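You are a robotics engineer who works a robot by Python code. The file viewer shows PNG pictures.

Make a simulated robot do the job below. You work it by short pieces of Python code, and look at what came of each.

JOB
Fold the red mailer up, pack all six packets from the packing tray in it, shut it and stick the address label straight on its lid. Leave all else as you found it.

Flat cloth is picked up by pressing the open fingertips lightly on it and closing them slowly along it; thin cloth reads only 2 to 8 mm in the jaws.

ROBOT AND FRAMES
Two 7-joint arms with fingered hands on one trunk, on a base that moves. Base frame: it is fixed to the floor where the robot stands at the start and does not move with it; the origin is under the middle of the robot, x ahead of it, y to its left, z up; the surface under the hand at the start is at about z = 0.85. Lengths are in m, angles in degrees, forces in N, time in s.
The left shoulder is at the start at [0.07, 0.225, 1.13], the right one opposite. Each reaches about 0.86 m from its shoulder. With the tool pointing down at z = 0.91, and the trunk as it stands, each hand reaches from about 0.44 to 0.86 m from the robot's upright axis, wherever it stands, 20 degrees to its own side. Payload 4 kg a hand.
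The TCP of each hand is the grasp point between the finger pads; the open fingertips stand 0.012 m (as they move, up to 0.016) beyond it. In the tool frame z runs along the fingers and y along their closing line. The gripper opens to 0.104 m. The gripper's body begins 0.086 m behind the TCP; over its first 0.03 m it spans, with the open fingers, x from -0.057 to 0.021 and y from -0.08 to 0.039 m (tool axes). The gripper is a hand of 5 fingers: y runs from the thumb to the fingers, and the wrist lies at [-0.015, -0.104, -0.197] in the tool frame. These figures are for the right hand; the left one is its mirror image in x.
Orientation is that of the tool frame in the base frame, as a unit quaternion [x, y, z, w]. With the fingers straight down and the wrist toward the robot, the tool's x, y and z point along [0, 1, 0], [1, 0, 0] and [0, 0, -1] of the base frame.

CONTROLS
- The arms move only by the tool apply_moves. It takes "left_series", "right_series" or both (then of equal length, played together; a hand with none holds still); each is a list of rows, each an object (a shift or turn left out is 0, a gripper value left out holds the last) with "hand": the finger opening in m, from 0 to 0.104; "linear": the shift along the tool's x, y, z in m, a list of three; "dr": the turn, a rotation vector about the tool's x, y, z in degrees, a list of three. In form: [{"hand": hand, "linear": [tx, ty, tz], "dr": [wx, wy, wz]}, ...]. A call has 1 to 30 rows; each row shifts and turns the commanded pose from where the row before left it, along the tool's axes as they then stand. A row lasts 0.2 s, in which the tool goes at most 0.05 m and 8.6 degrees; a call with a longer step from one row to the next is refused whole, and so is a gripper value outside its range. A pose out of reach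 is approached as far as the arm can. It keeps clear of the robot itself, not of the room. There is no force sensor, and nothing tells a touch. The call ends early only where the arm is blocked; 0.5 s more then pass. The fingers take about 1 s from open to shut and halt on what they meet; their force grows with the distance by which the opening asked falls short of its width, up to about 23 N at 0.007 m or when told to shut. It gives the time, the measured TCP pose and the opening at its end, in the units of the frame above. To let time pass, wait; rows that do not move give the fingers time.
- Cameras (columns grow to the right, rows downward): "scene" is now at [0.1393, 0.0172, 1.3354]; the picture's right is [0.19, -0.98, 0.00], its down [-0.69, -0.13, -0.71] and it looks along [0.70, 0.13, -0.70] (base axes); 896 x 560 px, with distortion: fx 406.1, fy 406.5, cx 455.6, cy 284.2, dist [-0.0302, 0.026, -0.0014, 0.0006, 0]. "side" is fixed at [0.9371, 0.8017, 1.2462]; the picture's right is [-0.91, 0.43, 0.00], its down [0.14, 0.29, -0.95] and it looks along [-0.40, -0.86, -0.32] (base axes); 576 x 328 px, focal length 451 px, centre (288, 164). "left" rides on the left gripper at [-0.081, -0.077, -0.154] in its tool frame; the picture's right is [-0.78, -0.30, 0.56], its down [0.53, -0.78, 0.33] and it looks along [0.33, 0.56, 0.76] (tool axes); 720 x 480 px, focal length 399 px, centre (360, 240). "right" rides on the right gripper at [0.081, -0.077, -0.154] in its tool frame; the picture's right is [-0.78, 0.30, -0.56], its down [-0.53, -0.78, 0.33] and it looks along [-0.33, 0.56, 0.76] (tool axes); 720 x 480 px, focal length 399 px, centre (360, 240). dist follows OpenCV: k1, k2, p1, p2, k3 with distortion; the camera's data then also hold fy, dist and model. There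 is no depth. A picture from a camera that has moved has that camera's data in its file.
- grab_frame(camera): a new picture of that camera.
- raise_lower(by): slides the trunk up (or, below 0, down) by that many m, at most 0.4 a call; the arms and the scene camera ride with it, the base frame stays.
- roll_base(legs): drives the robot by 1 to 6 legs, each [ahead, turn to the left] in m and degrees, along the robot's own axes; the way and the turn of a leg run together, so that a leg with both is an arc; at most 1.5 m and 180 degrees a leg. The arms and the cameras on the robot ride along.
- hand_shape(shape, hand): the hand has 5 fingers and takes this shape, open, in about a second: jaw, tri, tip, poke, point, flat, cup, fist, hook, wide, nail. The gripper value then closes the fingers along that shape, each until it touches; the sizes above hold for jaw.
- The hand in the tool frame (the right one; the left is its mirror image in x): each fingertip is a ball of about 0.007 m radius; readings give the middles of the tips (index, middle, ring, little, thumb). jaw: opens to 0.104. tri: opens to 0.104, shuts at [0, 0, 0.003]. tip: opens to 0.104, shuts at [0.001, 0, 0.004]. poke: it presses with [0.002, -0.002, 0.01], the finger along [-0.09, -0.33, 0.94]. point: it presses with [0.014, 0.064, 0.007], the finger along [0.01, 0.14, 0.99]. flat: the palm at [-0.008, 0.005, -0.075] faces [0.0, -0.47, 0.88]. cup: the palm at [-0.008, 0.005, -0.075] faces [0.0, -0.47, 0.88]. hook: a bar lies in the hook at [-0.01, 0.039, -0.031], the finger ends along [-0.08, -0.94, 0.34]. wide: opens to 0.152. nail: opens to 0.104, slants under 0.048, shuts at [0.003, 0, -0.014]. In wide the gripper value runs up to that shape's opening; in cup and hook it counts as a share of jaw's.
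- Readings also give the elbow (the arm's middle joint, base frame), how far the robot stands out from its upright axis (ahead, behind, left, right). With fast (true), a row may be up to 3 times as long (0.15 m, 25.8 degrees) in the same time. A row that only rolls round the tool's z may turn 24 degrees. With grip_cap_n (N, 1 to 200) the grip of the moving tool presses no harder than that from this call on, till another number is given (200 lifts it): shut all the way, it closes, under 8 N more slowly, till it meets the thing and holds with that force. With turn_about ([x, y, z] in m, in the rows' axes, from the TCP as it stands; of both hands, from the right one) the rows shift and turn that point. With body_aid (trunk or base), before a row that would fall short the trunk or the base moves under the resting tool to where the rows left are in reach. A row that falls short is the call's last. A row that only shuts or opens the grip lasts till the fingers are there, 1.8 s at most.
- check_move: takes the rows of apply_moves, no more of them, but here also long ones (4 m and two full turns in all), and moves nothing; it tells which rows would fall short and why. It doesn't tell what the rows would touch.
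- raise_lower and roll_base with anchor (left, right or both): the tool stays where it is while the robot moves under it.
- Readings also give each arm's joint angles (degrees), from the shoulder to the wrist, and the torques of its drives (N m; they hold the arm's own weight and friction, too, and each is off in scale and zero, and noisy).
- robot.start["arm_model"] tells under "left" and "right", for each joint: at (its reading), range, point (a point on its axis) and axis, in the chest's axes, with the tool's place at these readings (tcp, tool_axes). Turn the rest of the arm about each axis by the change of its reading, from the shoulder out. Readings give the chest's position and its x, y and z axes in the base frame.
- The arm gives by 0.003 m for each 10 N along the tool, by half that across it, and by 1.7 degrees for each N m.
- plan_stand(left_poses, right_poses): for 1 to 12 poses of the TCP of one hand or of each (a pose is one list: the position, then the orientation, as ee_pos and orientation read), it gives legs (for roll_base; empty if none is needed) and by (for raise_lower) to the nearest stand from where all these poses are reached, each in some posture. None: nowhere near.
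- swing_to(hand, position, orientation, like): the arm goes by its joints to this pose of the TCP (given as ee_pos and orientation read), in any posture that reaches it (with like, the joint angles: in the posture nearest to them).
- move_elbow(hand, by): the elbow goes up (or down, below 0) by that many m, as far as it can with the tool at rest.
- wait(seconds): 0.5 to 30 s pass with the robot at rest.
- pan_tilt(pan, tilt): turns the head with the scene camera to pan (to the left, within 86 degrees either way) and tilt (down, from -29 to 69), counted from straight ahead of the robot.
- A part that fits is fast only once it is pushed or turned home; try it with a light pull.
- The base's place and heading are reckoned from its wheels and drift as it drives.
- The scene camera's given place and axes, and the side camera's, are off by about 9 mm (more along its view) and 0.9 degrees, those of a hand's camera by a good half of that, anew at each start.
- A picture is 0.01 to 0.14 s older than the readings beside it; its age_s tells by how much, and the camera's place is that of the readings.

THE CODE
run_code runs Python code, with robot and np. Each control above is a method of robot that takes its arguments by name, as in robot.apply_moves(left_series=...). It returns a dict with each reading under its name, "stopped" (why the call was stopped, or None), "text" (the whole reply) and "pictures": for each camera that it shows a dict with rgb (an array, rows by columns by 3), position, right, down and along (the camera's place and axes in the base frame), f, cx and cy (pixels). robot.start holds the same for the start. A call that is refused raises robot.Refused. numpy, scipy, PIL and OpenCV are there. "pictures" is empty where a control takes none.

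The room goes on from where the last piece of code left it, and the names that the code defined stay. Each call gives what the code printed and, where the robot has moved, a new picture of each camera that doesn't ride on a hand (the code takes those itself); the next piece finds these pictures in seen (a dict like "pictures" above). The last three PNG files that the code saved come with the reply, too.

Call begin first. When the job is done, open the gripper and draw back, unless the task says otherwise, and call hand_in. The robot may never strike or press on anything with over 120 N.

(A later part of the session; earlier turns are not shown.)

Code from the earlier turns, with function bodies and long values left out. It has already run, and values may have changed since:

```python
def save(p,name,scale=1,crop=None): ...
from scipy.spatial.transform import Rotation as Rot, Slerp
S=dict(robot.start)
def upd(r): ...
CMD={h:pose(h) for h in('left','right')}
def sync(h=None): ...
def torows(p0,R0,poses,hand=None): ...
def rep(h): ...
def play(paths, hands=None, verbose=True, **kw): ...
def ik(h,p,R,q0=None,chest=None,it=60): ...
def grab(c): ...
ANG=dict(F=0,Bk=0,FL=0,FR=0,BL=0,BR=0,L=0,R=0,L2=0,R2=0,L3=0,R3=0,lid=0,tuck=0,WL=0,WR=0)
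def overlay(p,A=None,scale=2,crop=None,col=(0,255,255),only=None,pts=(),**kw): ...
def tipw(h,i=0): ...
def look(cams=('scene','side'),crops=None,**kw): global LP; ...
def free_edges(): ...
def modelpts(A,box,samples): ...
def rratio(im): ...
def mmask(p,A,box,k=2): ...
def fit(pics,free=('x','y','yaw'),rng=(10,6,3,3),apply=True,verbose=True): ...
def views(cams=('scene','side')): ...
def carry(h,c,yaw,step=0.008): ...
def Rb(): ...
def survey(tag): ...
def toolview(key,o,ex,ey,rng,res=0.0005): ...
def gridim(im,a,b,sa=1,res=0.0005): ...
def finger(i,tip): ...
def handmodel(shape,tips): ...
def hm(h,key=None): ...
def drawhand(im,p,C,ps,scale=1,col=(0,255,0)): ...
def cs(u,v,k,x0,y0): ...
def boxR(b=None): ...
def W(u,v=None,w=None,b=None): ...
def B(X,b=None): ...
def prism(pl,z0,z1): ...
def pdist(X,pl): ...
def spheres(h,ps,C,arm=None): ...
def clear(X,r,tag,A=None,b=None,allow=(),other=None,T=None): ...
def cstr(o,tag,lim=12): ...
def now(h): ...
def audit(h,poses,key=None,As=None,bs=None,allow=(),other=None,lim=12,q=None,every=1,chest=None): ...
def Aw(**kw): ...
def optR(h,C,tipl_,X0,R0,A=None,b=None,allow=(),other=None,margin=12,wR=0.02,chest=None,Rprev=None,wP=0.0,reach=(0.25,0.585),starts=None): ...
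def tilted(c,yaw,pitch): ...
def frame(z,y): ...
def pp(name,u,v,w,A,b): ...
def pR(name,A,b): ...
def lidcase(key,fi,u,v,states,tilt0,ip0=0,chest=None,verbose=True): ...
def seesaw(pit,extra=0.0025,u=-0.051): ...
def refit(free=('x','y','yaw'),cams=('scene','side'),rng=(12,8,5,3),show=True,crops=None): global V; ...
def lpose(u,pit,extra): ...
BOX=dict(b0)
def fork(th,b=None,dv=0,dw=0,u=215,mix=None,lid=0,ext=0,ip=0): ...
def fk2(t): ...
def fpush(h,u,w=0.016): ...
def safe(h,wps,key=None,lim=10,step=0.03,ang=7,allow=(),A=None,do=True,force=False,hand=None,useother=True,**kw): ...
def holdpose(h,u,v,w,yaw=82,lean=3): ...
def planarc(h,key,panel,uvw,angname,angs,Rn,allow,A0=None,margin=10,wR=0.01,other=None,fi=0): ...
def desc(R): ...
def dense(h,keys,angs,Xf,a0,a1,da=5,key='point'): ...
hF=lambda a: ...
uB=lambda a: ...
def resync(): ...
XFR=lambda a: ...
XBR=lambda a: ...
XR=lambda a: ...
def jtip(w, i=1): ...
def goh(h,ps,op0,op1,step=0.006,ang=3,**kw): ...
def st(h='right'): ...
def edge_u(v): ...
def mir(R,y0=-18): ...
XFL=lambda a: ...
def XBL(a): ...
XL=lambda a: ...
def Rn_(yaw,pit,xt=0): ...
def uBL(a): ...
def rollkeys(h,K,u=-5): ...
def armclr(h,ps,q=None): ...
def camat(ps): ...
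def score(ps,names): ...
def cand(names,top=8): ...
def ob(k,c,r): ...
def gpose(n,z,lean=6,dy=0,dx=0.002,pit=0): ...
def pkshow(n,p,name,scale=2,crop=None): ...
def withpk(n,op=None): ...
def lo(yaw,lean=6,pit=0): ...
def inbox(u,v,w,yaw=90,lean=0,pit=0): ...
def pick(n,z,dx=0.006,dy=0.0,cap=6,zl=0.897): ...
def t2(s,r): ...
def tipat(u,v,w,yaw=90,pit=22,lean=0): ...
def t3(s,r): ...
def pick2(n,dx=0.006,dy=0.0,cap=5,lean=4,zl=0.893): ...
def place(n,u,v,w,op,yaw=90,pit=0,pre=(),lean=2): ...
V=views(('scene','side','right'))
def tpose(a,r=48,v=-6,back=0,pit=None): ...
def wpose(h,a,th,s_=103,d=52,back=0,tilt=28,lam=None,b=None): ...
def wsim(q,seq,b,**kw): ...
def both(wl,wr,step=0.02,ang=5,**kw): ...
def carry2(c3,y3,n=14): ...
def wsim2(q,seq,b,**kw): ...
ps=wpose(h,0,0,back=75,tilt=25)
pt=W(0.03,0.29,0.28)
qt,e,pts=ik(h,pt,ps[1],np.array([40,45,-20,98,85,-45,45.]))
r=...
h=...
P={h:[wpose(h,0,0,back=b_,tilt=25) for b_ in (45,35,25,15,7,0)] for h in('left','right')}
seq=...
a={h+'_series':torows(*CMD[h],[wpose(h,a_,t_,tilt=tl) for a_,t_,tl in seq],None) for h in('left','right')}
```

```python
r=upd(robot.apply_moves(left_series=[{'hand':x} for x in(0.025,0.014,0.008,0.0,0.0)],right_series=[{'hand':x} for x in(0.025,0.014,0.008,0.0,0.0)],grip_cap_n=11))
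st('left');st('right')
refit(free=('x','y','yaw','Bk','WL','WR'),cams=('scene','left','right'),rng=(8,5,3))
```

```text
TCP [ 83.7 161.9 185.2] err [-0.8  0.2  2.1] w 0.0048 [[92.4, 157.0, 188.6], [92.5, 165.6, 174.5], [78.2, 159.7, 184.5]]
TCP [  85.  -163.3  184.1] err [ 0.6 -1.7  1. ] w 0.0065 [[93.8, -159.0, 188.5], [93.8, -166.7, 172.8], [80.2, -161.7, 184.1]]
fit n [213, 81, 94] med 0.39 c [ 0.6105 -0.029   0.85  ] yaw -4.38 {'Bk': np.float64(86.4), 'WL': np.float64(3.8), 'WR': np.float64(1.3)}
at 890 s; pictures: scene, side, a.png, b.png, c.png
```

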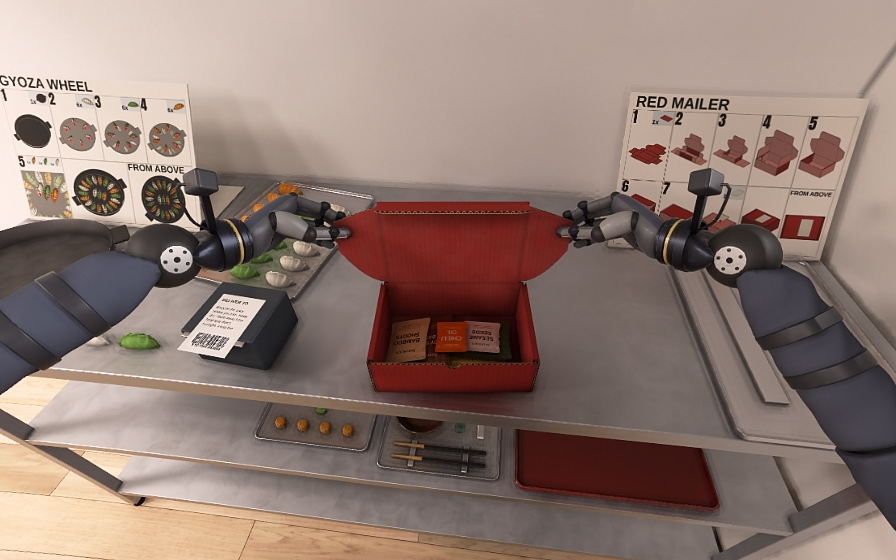

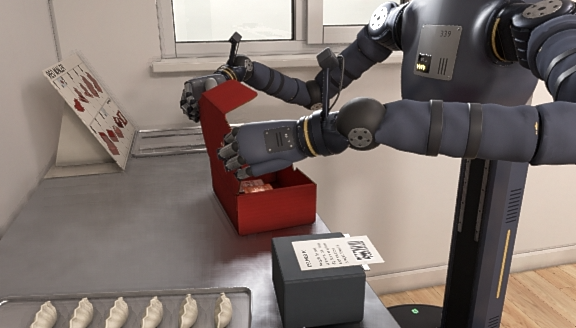

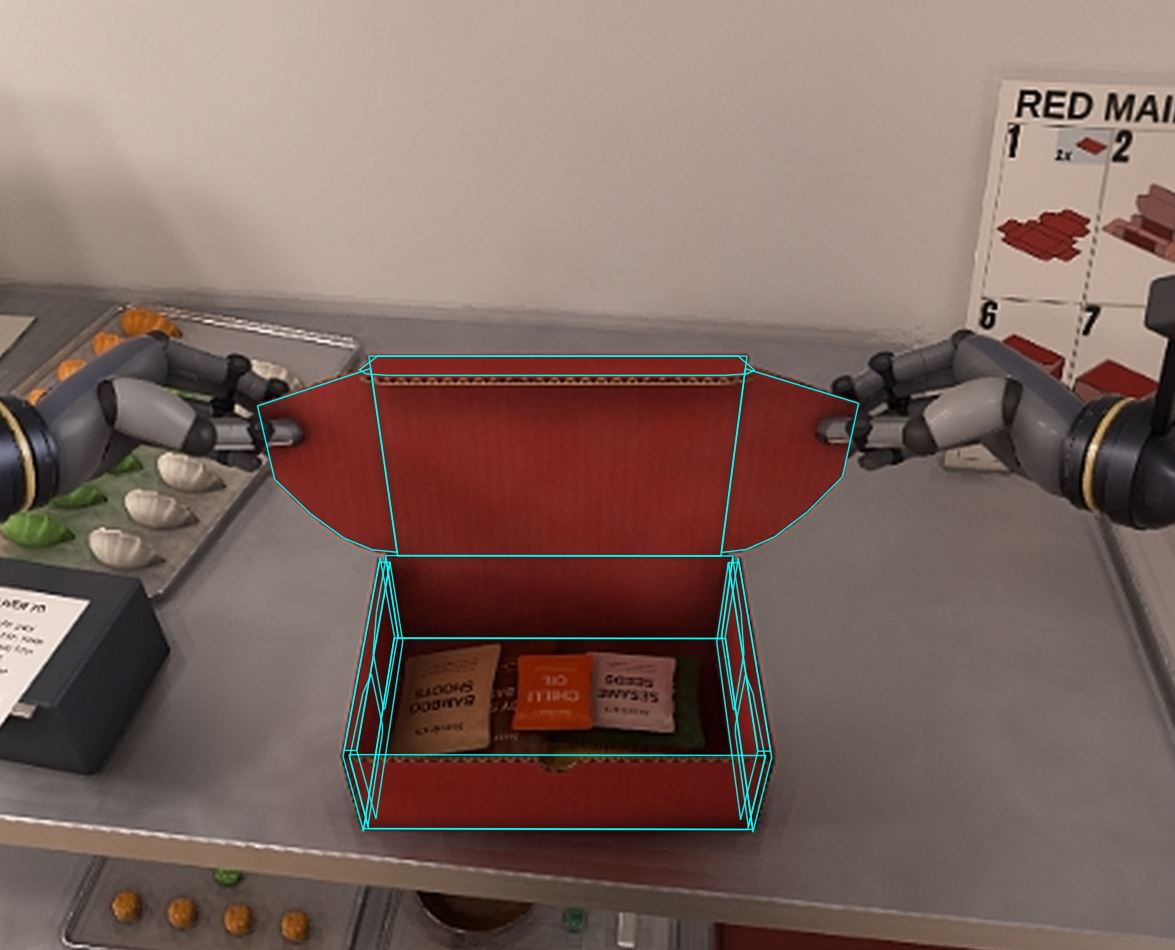

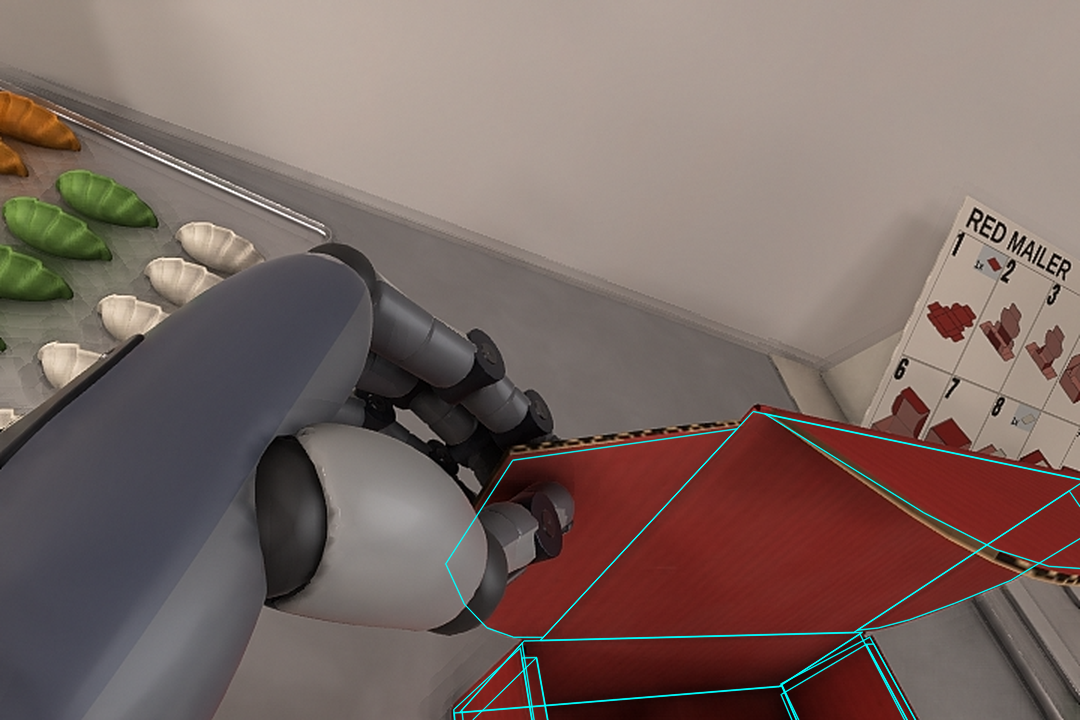

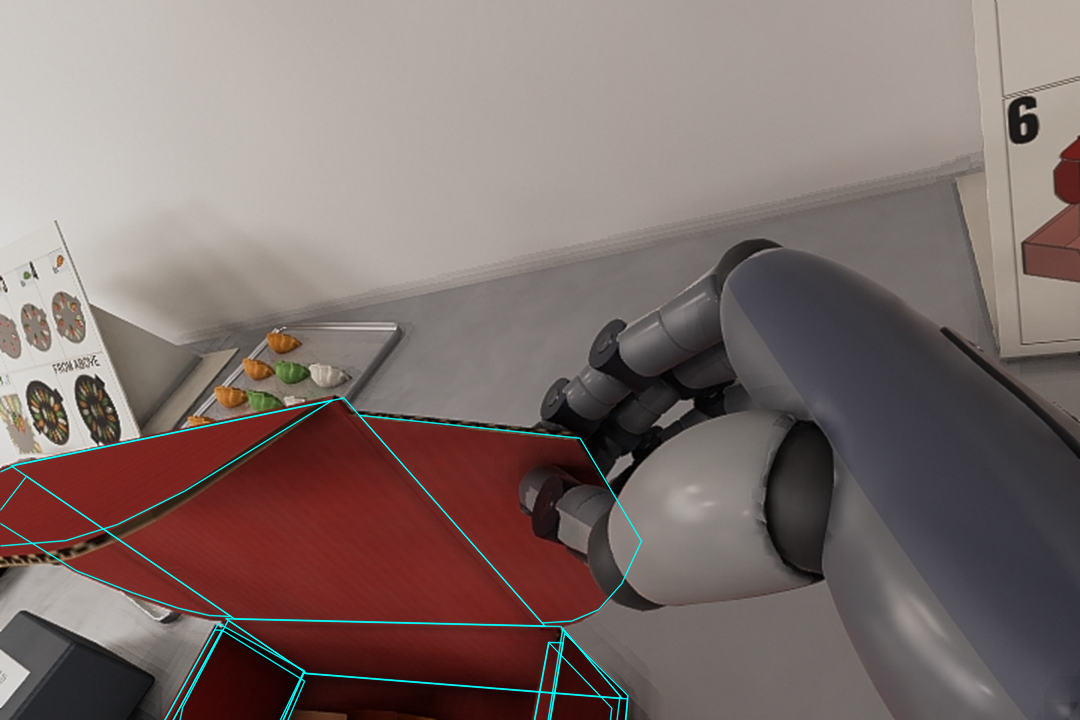

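```python
ANG['Bk']=87.0
def alltips(h): return np.array([B(tipw(h,i))*1000 for i in range(5)]).round(1).tolist()
print(alltips('left'));print(alltips('right'))
P={h:[wpose(h,a_,0,tilt=25,d=53) for a_ in np.arange(3,46,3)] for h in('left','right')}
play(P);st('left');st('right')
ANG['WL']=ANG['WR']=44
refit(free=('x','y','yaw','lid','WL','WR'),cams=('scene','left','right'),rng=(12,8,5,3))
```

```text
[[92.2, 156.9, 188.6], [92.2, 165.5, 174.5], [90.0, 175.6, 160.4], [88.1, 191.2, 152.8], [78.0, 159.6, 184.5]]
[[93.7, -159.2, 188.5], [93.7, -166.8, 172.8], [93.2, -176.0, 160.9], [89.7, -193.8, 152.2], [80.1, -161.9, 184.1]]
left at [0.6685 0.1162 1.0366] err [0.0004 0.0029 0.0015] ang 0.5 w 0.0047 q [38.5, 42.0, -47.6, 123.0, 3.3, -64.4, 125.0]
right at [ 0.6462 -0.1813  1.037 ] err [ 0.0004 -0.0028  0.0019] ang 0.5 w 0.0052 q [13.9, 22.1, -13.8, 129.6, -0.4, -69.6, 95.0]
TCP [ 46.8 149.2 186.6] err [0.2 2.9 1.5] w 0.0047 [[56.4, 149.6, 191.9], [52.8, 156.7, 177.6], [43.6, 144.3, 185.8]]
TCP [  47.2 -149.1  187. ] err [ 0.6 -2.8  1.9] w 0.0052 [[57.5, -150.6, 191.3], [52.4, -156.6, 177.6], [44.7, -144.8, 185.9]]
fit n [224, 37, 50] med 0.40 c [ 0.6042 -0.0283  0.85  ] yaw -3.97 {'lid': np.float64(-1.4), 'WL': np.float64(38.5), 'WR': np.float64(40.7)}
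at 893 s; pictures: scene, side, a.png, b.png, c.png
```

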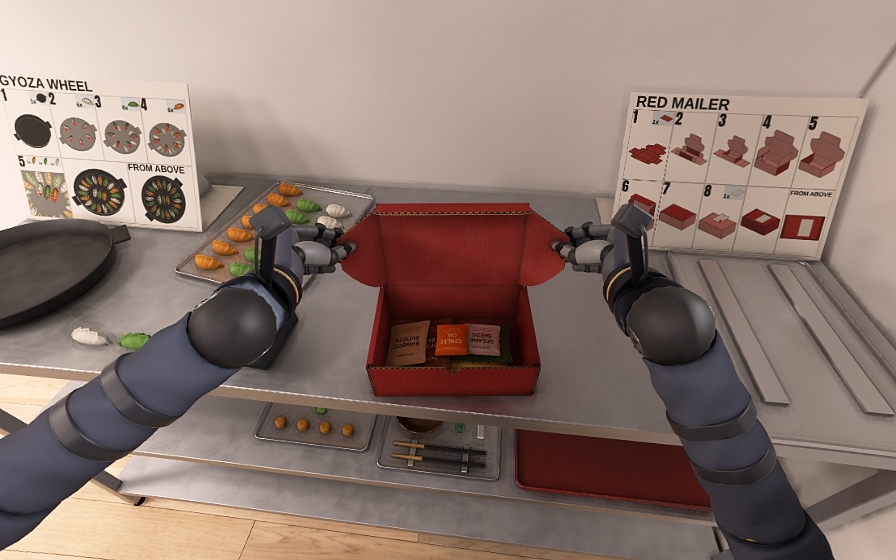

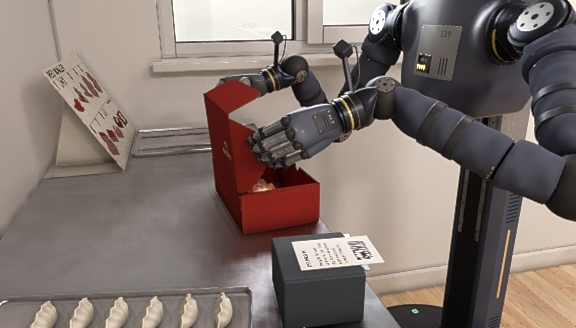

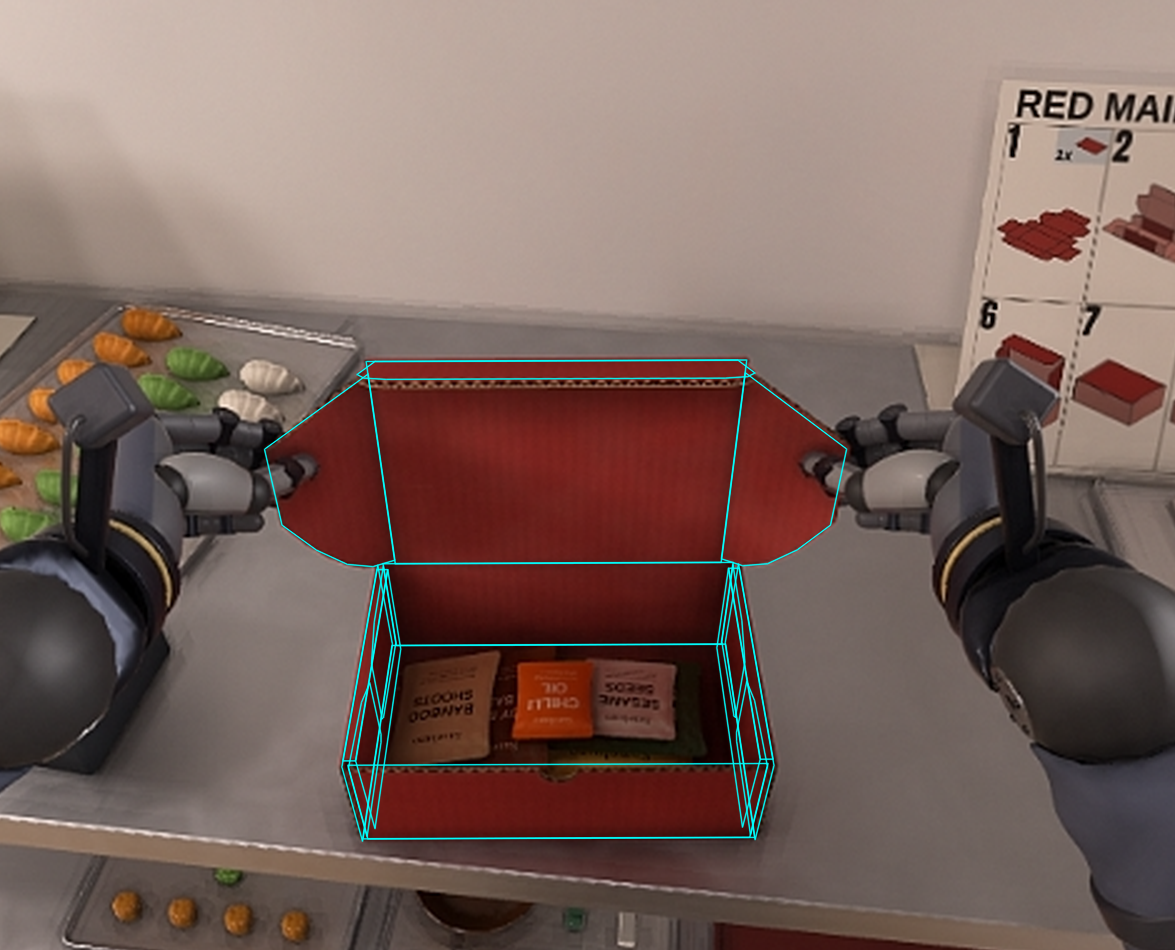

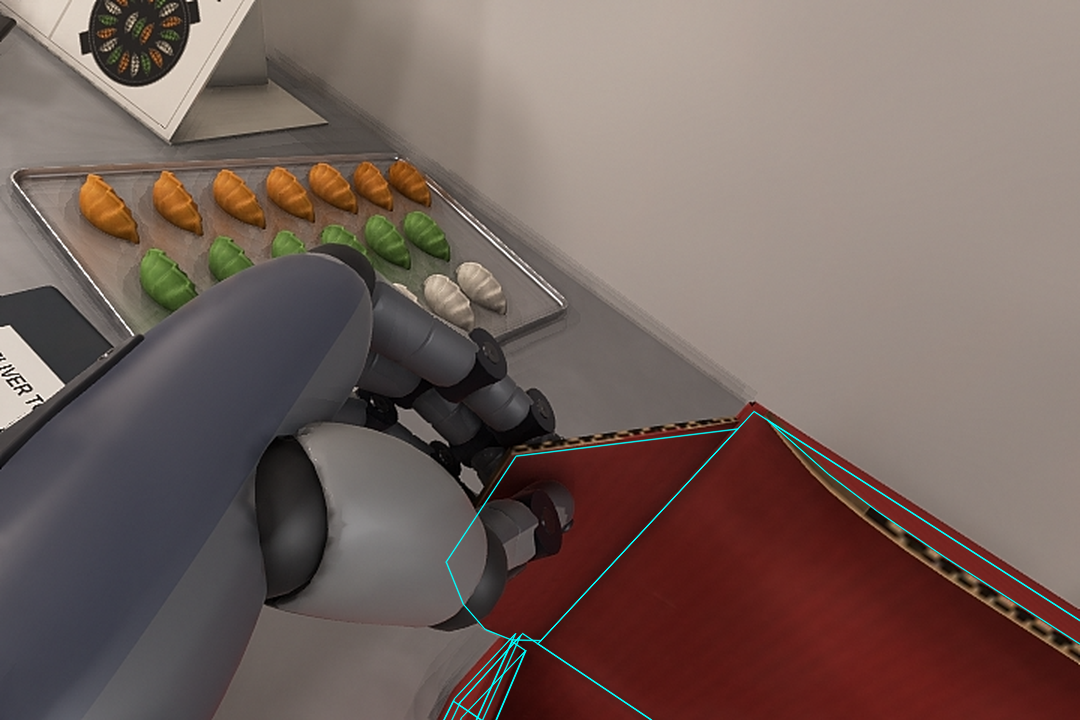

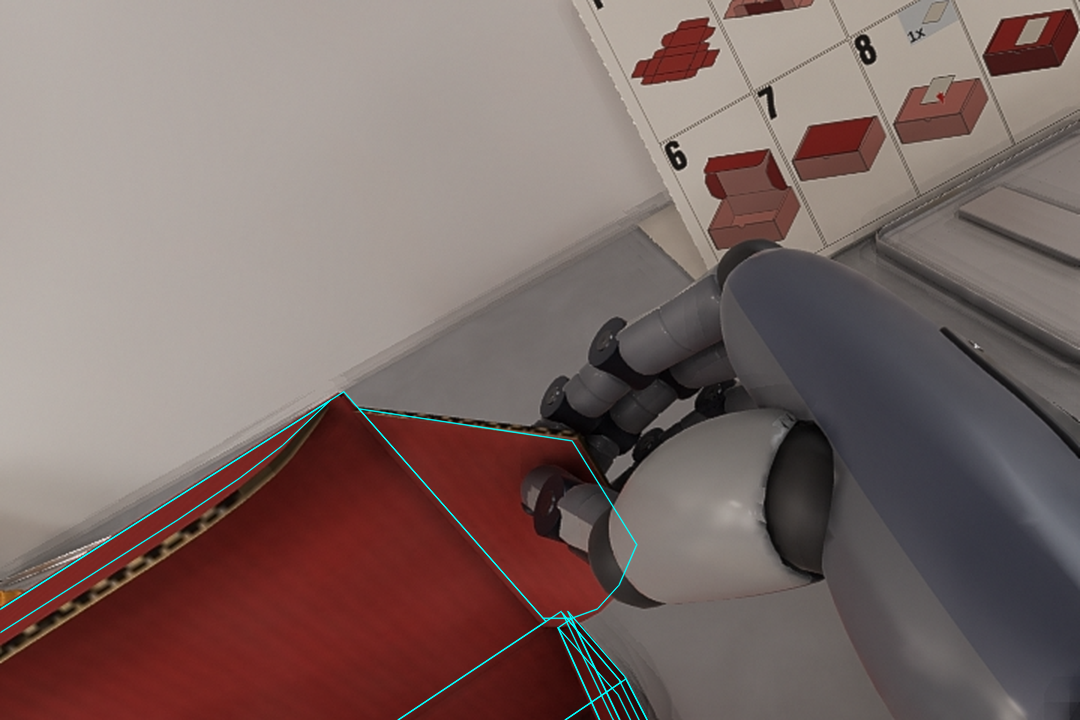

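```python
B0={'c':np.array([0.6105,-0.029,0.85]),'yaw':-4.38,'pitch':0}
ANG['lid']=0
P={h:[wpose(h,a_,0,tilt=25,d=53,b=B0) for a_ in np.arange(48,94,3)] for h in('left','right')}
play(P);st('left');st('right');print(S['left_elbow'],S['right_elbow'])
ANG['WL']=ANG['WR']=88
refit(free=('x','y','yaw','lid','WL','WR'),cams=('scene','left','right'),rng=(12,8,5,3))
```

```text
left at [0.6486 0.0756 1.039 ] err [-0.0004  0.0021  0.0031] ang 0.9 w 0.0021 q [39.8, 19.7, -55.6, 120.7, -23.1, -99.2, 130.2]
right at [ 0.6329 -0.1384  1.0393] err [-0.0001 -0.0022  0.0034] ang 0.8 w 0.0054 q [22.8, 11.2, -37.0, 125.7, -38.0, -95.2, 113.5]
TCP [ 37.1 106.8 189. ] err [-0.6  2.1  3.1] w 0.0021 [[45.9, 111.4, 193.3], [37.8, 115.7, 179.1], [36.5, 99.4, 188.8]]
TCP [  36.3 -107.8  189.3] err [ 0.1 -2.2  3.4] w 0.0054 [[45.8, -114.2, 193.6], [37.3, -116.8, 179.9], [35.9, -101.6, 190.1]]
[0.3533, 0.3196, 0.9649] [0.284, -0.2763, 0.9063]
fit n [115, 42, 62] med 0.20 c [ 0.6064 -0.028   0.85  ] yaw -4.18 {'lid': np.float64(-2.8), 'WL': np.float64(91.1), 'WR': np.float64(90.4)}
at 897 s; pictures: scene, side, a.png, b.png, c.png
```

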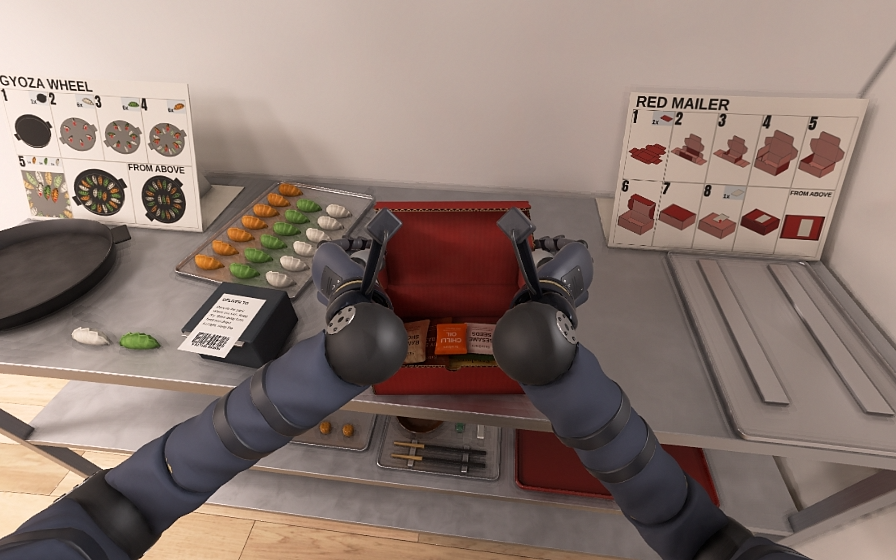

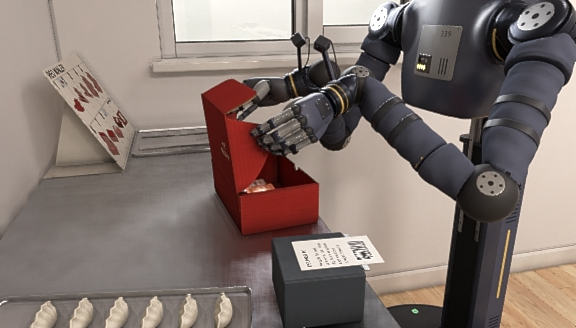

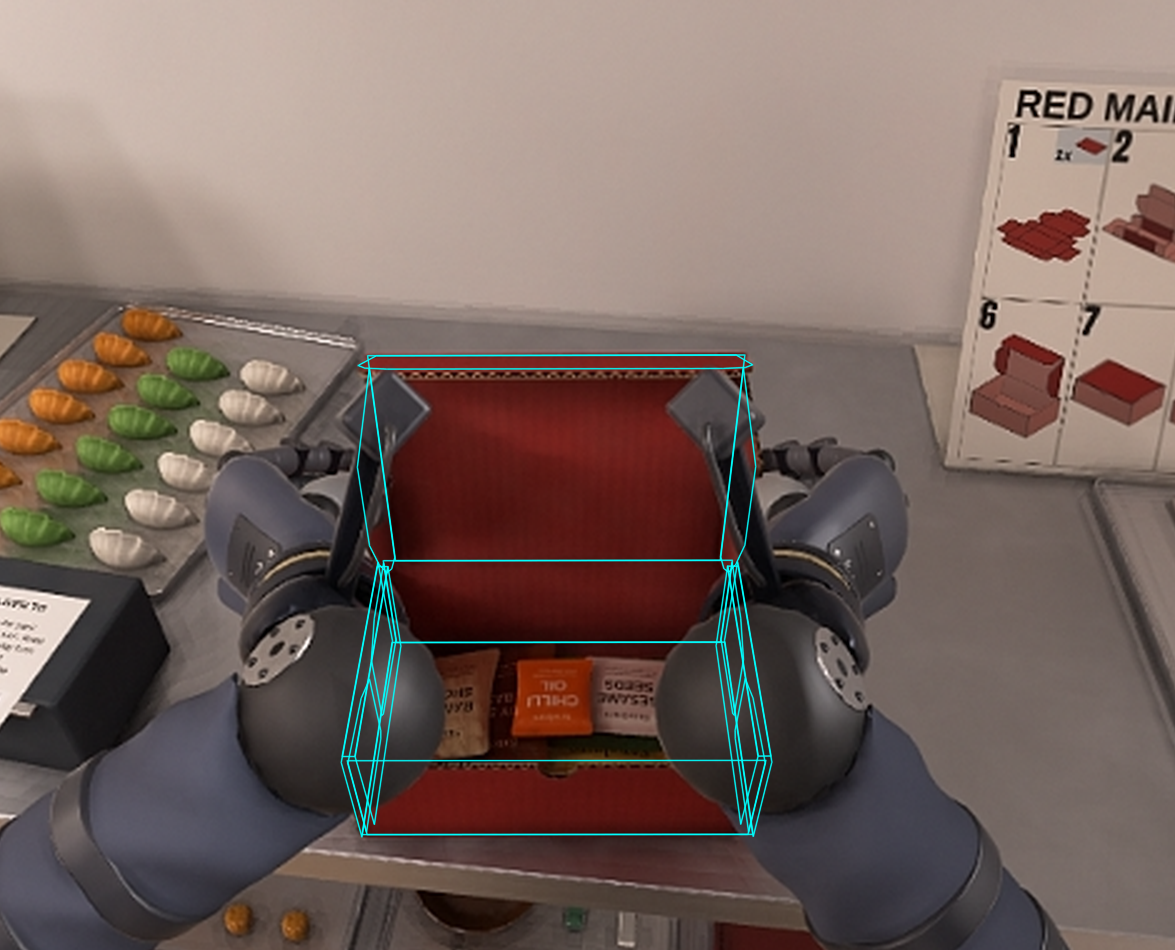

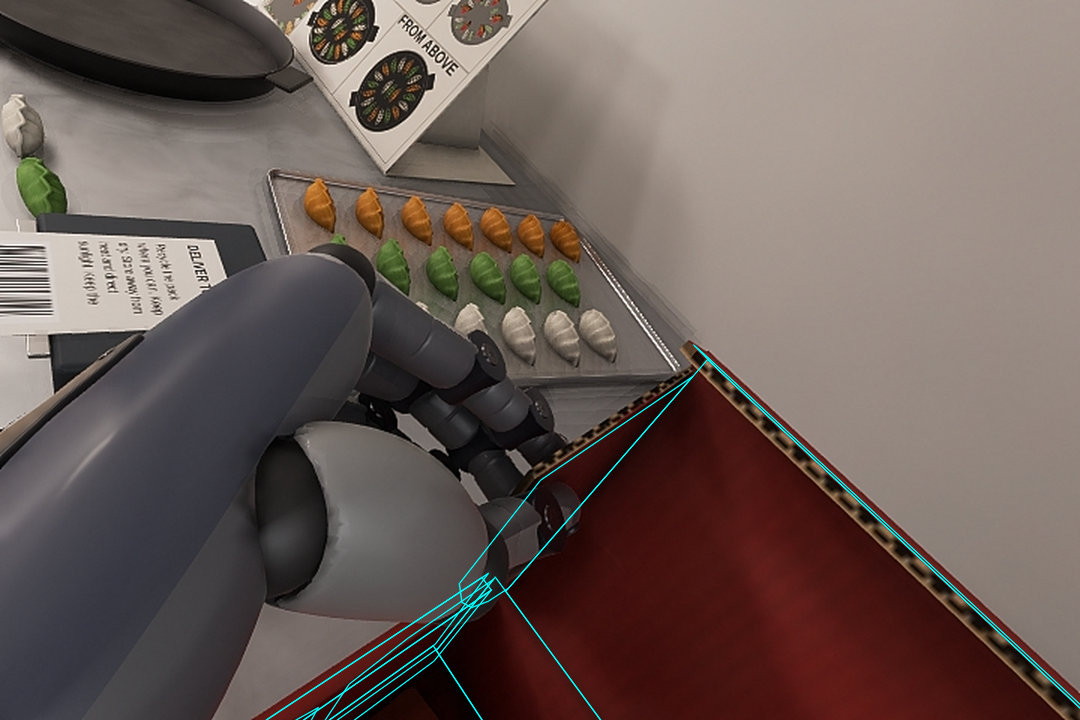

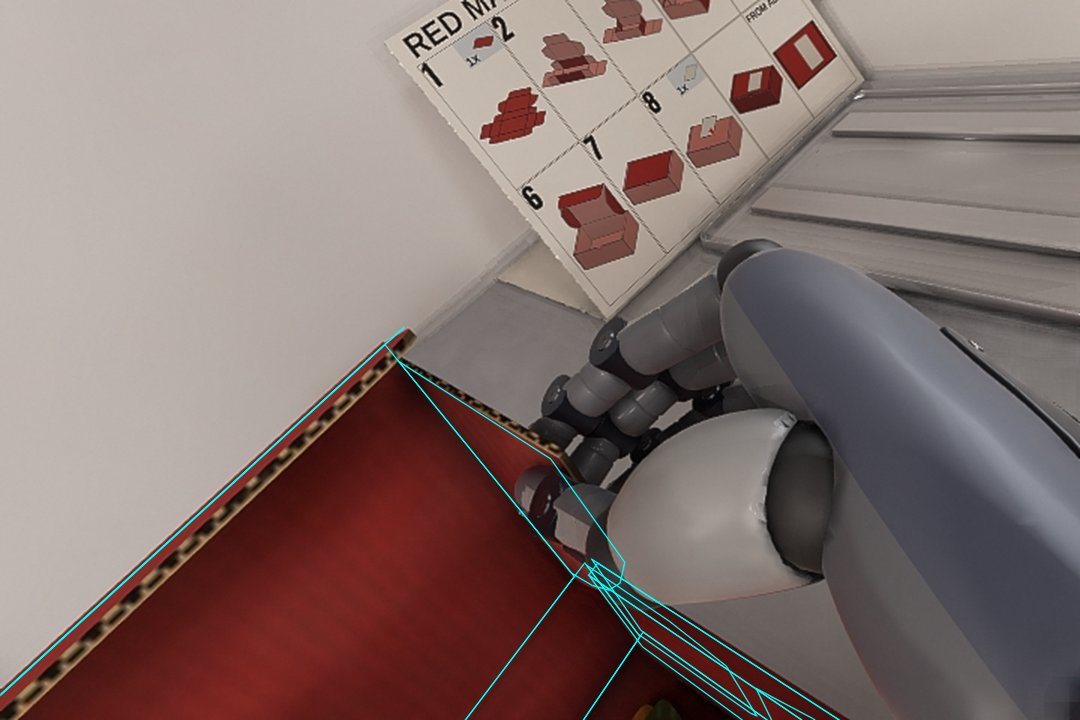

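```python
P={h:[wpose(h,a_,0,tilt=25,d=53,b=B0) for a_ in (95,97,98.5)] for h in('left','right')}
play(P);st('left');st('right')
ANG['WL']=ANG['WR']=95
refit(free=('x','y','yaw','lid','WL','WR'),cams=('scene','side','left','right'),rng=(8,5,3),show=False)
HG=pp('lid',154,0,1.5,ANG,BOX);AX=boxR()@np.array([0,-1.,0]);print(B(HG)*1000)
C0={h:CMD[h] for h in('left','right')}
def lowpose(h,th,k=0.3):
    p,R=C0[h];c=p+R@np.array([0,0,0.003]);Q=Rot.from_rotvec(np.radians(th)*AX).as_matrix();Q2=Rot.from_rotvec(np.radians(th*(1-k))*AX).as_matrix()
    R2=Q2@R;return (HG+Q@(c-HG)-R2@np.array([0,0,0.003]),R2)
q={h:S[h+'_joint angles'] for h in C0}
for th in (0,15,30,40,48,54):
    A=Aw(lid=ANG['lid']+th);sp={}
    for h in q:
        ps=lowpose(h,th);q[h],e,pts=ik(h,*ps,q[h]);sp[h]=spheres(h,ps,hm(h,('jaw',0.005)),pts)+(e,ps,pts)
    for h,o in(('left','right'),('right','left')):
        X,r,tag,e,ps,pts=sp[h];c=clear(X,r,tag,A,BOX,[('WL',[0,1,2,3,4]),('WR',[0,1,2,3,4])],sp[o][:2])
        print(th,h[0],'IK%.0f'%(e*1000),q[h].round(0).astype(int),'tcp',(B(ps[0])*1000).round(0),'wr',pts[5].round(2),'el',pts[3].round(2),cstr(c,tag,35))
a={h+'_series':torows(*CMD[h],[lowpose(h,t_) for t_ in range(6,55,6)],None) for h in('left','right')}
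print(robot.check_move(**a)['text'][:700])
save(overlay(V[1],scale=4,crop=(170,60,340,250)),'a.png')
```

```text
left at [0.6485 0.0708 1.0386] err [-0.0006  0.0026  0.0027] ang 1.0 w 0.0018 q [41.2, 16.2, -57.7, 118.0, -26.8, -104.2, 131.4]
right at [ 0.6332 -0.133   1.0381] err [-0.0006 -0.002   0.0022] ang 0.8 w 0.0053 q [24.0, 7.7, -38.7, 122.8, -43.3, -98.5, 114.7]
TCP [ 34.8 101.6 188.6] err [-0.8  2.5  2.7] w 0.0018 [[43.2, 106.9, 193.0], [35.2, 108.6, 179.0], [35.0, 94.2, 188.1]]
TCP [  34.4 -102.8  188.1] err [-0.5 -2.1  2.2] w 0.0053 [[43.4, -109.8, 192.4], [34.8, -111.8, 178.7], [35.6, -96.4, 188.3]]
fit n [111, 209, 31, 49] med 0.54 c [ 0.6059 -0.0289  0.85  ] yaw -4.31 {'lid': np.float64(-3.1), 'WL': np.float64(96.1), 'WR': np.float64(96.7)}
[80.556   0.     78.8938]
0 l IK0 [  41   16  -58  118  -26 -104  131] tcp [ 36. 100. 186.] wr [0.44 0.04 1.11] el [0.36 0.3  0.96] WL/thbP:0 other/wrist:30
0 r IK0 [ 24   8 -39 123 -43 -98 115] tcp [  36. -100.  186.] wr [ 0.43 -0.07  1.11] el [ 0.29 -0.26  0.9 ] WR/thbP:0 other/wrist:30
15 l IK0 [ 36  20 -65 120 -40 -99 141] tcp [ 10. 100. 171.] wr [0.4  0.04 1.05] el [0.33 0.32 0.95] WL/thbP:-0 other/wrist:30
15 r IK0 [ 16  13 -45 124 -54 -90 127] tcp [   9. -100.  171.] wr [ 0.4  -0.07  1.05] el [ 0.24 -0.28  0.89] WR/thbP:-0 other/wrist:30
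30 l IK0 [ 31  23 -71 117 -55 -95 153] tcp [-12. 100. 150.] wr [0.38 0.04 0.99] el [0.3  0.34 0.93] WL/thbP:-1 other/wrist:30
30 r IK0 [ 10  17 -49 121 -68 -84 143] tcp [ -12. -100.  150.] wr [ 0.37 -0.06  0.99] el [ 0.21 -0.31  0.89] WR/thbP:-1 other/wrist:30
40 l IK0 [ 28  24 -75 113 -64 -94 162] tcp [-23. 100. 133.] wr [0.37 0.04 0.95] el [0.29 0.34 0.93] WL/thbP:-1 L2/ring:19 L3/ring:19 L/ring:20 FL/ring:28 F/palm:30 other/wrist:30
40 r IK0 [  7  19 -52 116 -78 -82 155] tcp [ -23. -100.  133.] wr [ 0.36 -0.06  0.95] el [ 0.19 -0.32  0.89] WR/thbP:-1 R2/ring:19 R3/ring:19 R/ring:20 FR/ring:27 F/palm:30 other/wrist:30
48 l IK0 [ 27  24 -77 107 -71 -94 169] tcp [-29. 100. 118.] wr [0.37 0.04 0.91] el [0.29 0.34 0.92] WL/thbP:-1 L2/ring:5 L3/ring:5 L/ring:6 FL/ring:13 F/thbP:19 other/wrist:30 BL/ring:35
48 r IK0 [  7  20 -54 111 -85 -83 164] tcp [ -29. -100.  118.] wr [ 0.36 -0.06  0.91] el [ 0.19 -0.32  0.89] WR/thbP:-1 R2/ring:5 R3/ring:5 R/ring:5 FR/ring:12 F/thbP:19 other/wrist:30 BR/ring:35
54 l IK4 [  8  15 -55 103 -90 -74 171] tcp [-33. 100. 106.] wr [0.37 0.04 0.89] el [0.2  0.3  0.88] L2/ring:-6 L3/ring:-6 L/ring:-6 WL/thbP:-1 FL/ring:1 F/thbP:6 BL/ring:30 other/wrist:30 table/palm:33
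54 r IK1 [  6  19 -55 106 -90 -83 171] tcp [ -33. -100.  106.] wr [ 0.36 -0.06  0.88] el [ 0.19 -0.32  0.89] R2/ring:-6 R3/ring:-6 R/ring:-6 WR/thbP:-1 FR/ring:1 F/thbP:6 BR/ring:30 other/wrist:30 table/palm:32
every row is in reach
left fingertips at the last pose, as now bent (base frame): [[0.585, 0.079, 0.966], [0.587, 0.08, 0.95], [0.586, 0.081, 0.932], [0.58, 0.091, 0.917], [0.58, 0.066, 0.957]]
right fingertips at the last pose, as now bent (base frame): [[0.57, -0.133, 0.966], [0.572, -0.134, 0.949], [0.572, -0.139, 0.933], [0.563, -0.145, 0.917], [0.567, -0.119, 0.958]]
at 898 s; pictures: scene, side, a.png
```

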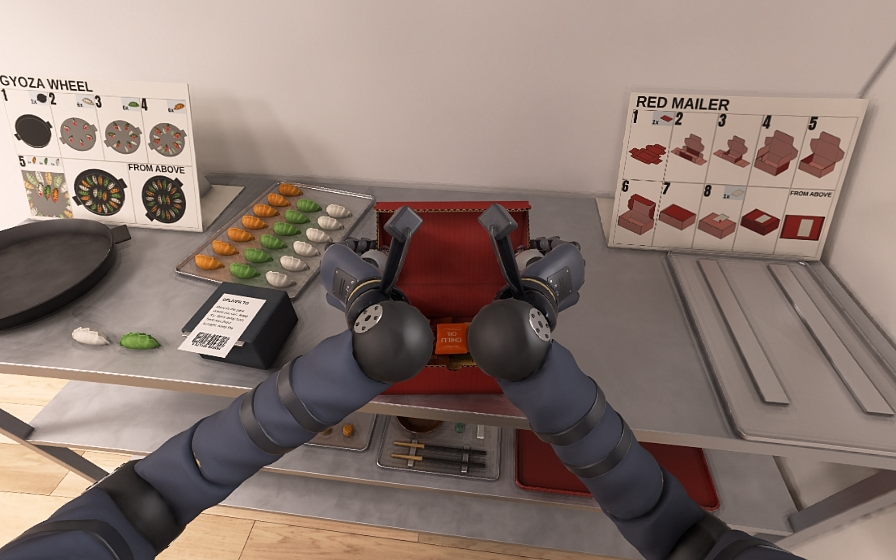

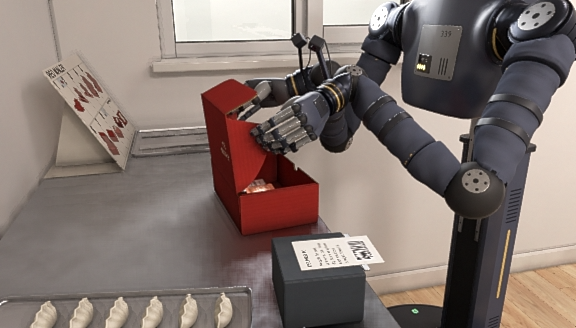

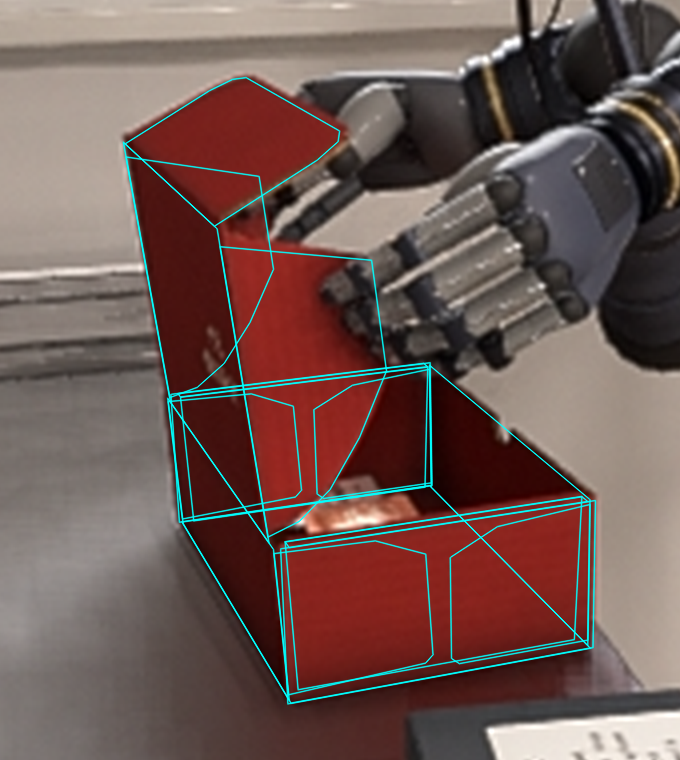

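```python
L0=ANG['lid']
play({h:[lowpose(h,t_) for t_ in np.arange(2,29,2)] for h in C0});st('left');st('right');print(S['left_elbow'],S['right_elbow'])
ANG['lid']=L0+27
refit(free=('x','y','yaw','lid','WL','WR'),cams=('scene','side','left','right'),rng=(12,8,5,3),show=False)
save(overlay(V[1],scale=4,crop=(170,60,360,250)),'a.png');save(V[1],'b.png',4,(170,60,360,250));save(V[3],'c.png',1.3)
print(alltips('left'),alltips('right'))
```

```text
left at [0.6026 0.074  1.0066] err [-0.0017  0.0024  0.0038] ang 0.9 w 0.0029 q [28.4, 21.7, -67.2, 118.2, -55.2, -93.7, 149.6]
right at [ 0.5889 -0.1304  1.0056] err [-0.0001 -0.0028  0.0029] ang 0.5 w 0.0039 q [11.2, 16.9, -49.6, 121.9, -66.3, -85.7, 140.8]
TCP [-11.  102.4 156.6] err [-1.8  2.3  3.8] w 0.0029 [[-4.6, 107.7, 163.5], [-6.8, 111.2, 146.7], [-10.7, 95.0, 156.2]]
TCP [  -9.3 -102.5  155.6] err [ 0.1 -2.8  2.9] w 0.0039 [[-2.2, -109.4, 162.7], [-4.5, -110.5, 145.7], [-8.3, -95.9, 155.5]]
[0.2962, 0.3319, 0.9269] [0.2165, -0.3063, 0.8894]
fit n [97, 192, 21, 46] med 0.50 c [ 0.6058 -0.0278  0.85  ] yaw -4.15 {'lid': np.float64(24.3), 'WL': np.float64(97.5), 'WR': np.float64(98.1)}
[[-4.2, 106.6, 163.5], [-6.4, 110.1, 146.7], [-14.1, 110.0, 131.1], [-24.7, 117.8, 118.5], [-10.3, 93.9, 156.2]] [[-2.4, -110.5, 162.7], [-4.7, -111.6, 145.7], [-10.4, -116.3, 130.7], [-23.6, -122.7, 118.3], [-8.4, -96.9, 155.5]]
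at 902 s; pictures: scene, side, a.png, b.png, c.png
```

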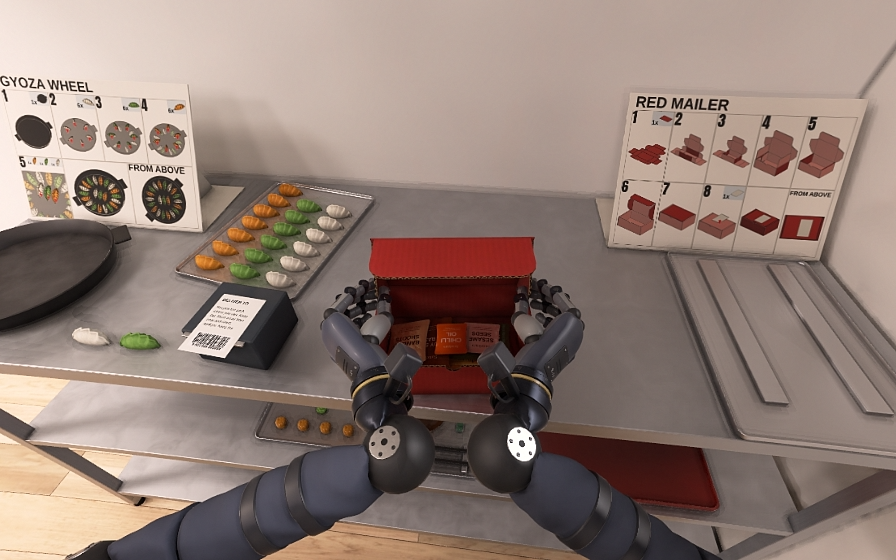

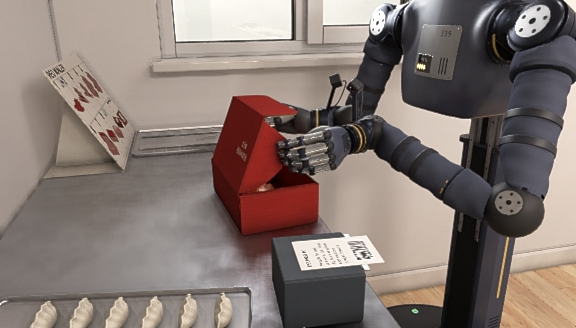

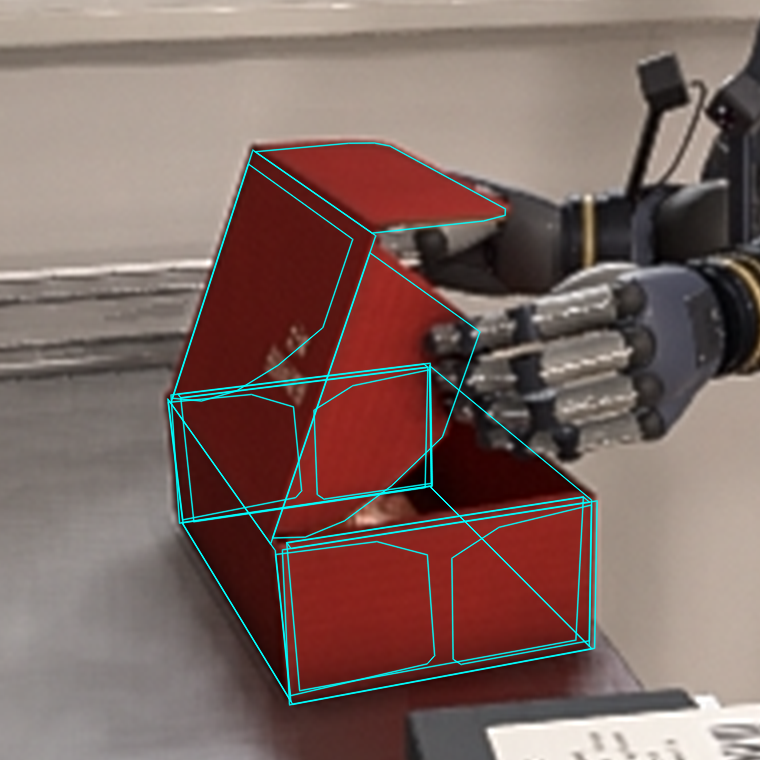

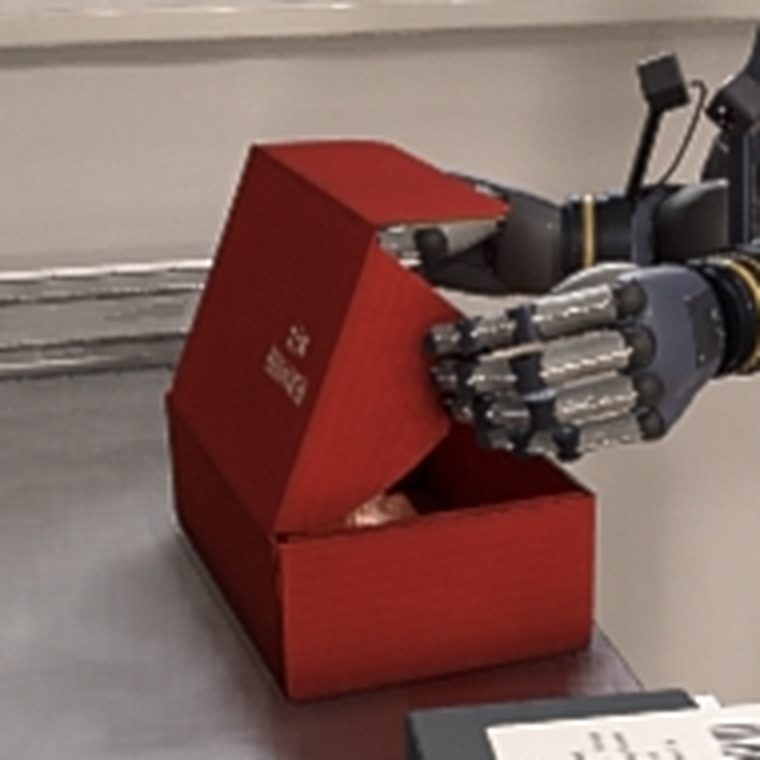

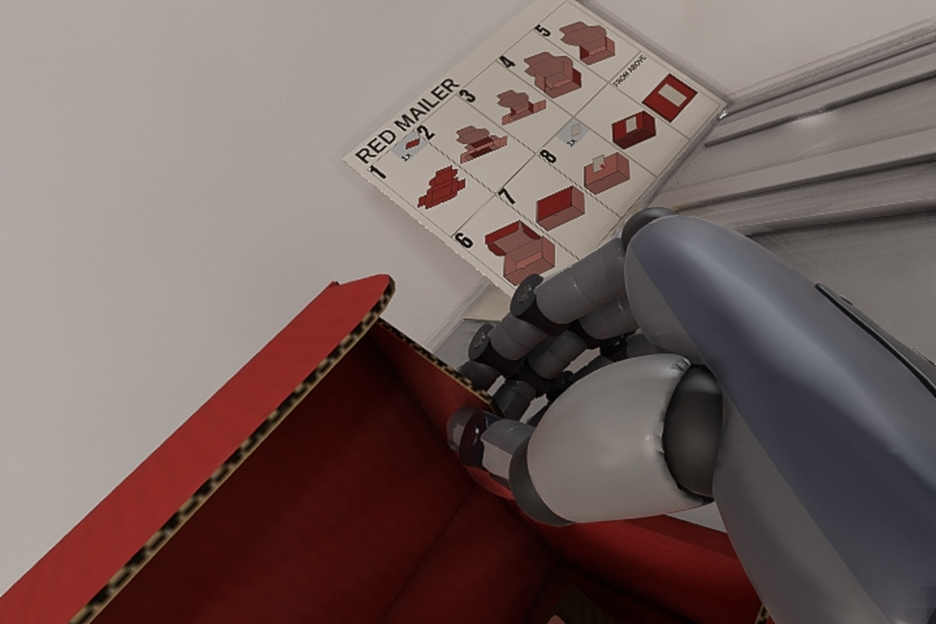

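```python
play({h:[lowpose(h,t_) for t_ in np.arange(30,44.1,2)] for h in C0});st('left');st('right');print(S['left_elbow'],S['right_elbow'])
ANG['lid']=L0+43
refit(free=('x','y','yaw','lid'),cams=('scene','side','left','right'),rng=(12,8,5,3),show=False)
save(overlay(V[0],scale=4,crop=(330,230,580,420)),'a.png');save(V[1],'b.png',4,(170,60,360,250));save(V[3],'c.png',1.3)
print(alltips('left'),alltips('right'))
```

```text
left at [0.5846 0.075  0.9788] err [-0.0028  0.0021  0.0034] ang 0.9 w 0.0036 q [25.2, 23.4, -73.2, 110.7, -69.6, -92.4, 165.0]
right at [ 0.5729 -0.1283  0.9784] err [ 0.0007 -0.002   0.0031] ang 0.9 w 0.0055 q [8.2, 20.1, -54.6, 113.4, -80.9, -84.3, 160.0]
TCP [-28.6 101.  128.8] err [-2.9  1.9  3.4] w 0.0036 [[-23.4, 106.4, 138.6], [-23.0, 108.1, 119.3], [-28.3, 93.6, 127.2]]
TCP [ -25.6 -102.6  128.4] err [ 0.8 -1.9  3.1] w 0.0055 [[-20.1, -109.6, 136.8], [-21.1, -110.5, 120.2], [-24.5, -96.0, 128.5]]
[0.2772, 0.338, 0.9208] [0.1976, -0.3229, 0.8877]
fit n [107, 178, 32, 36] med 0.46 c [ 0.6059 -0.0288  0.85  ] yaw -4.06 {'lid': np.float64(40.0)}
[[-23.4, 107.4, 138.6], [-22.9, 109.1, 119.3], [-27.1, 110.6, 103.1], [-35.2, 118.4, 88.7], [-28.3, 94.7, 127.2]] [[-20.4, -108.5, 136.8], [-21.4, -109.5, 120.2], [-21.8, -114.4, 103.9], [-32.2, -120.7, 89.0], [-24.8, -95.0, 128.5]]
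at 904 s; pictures: scene, side, a.png, b.png, c.png
```

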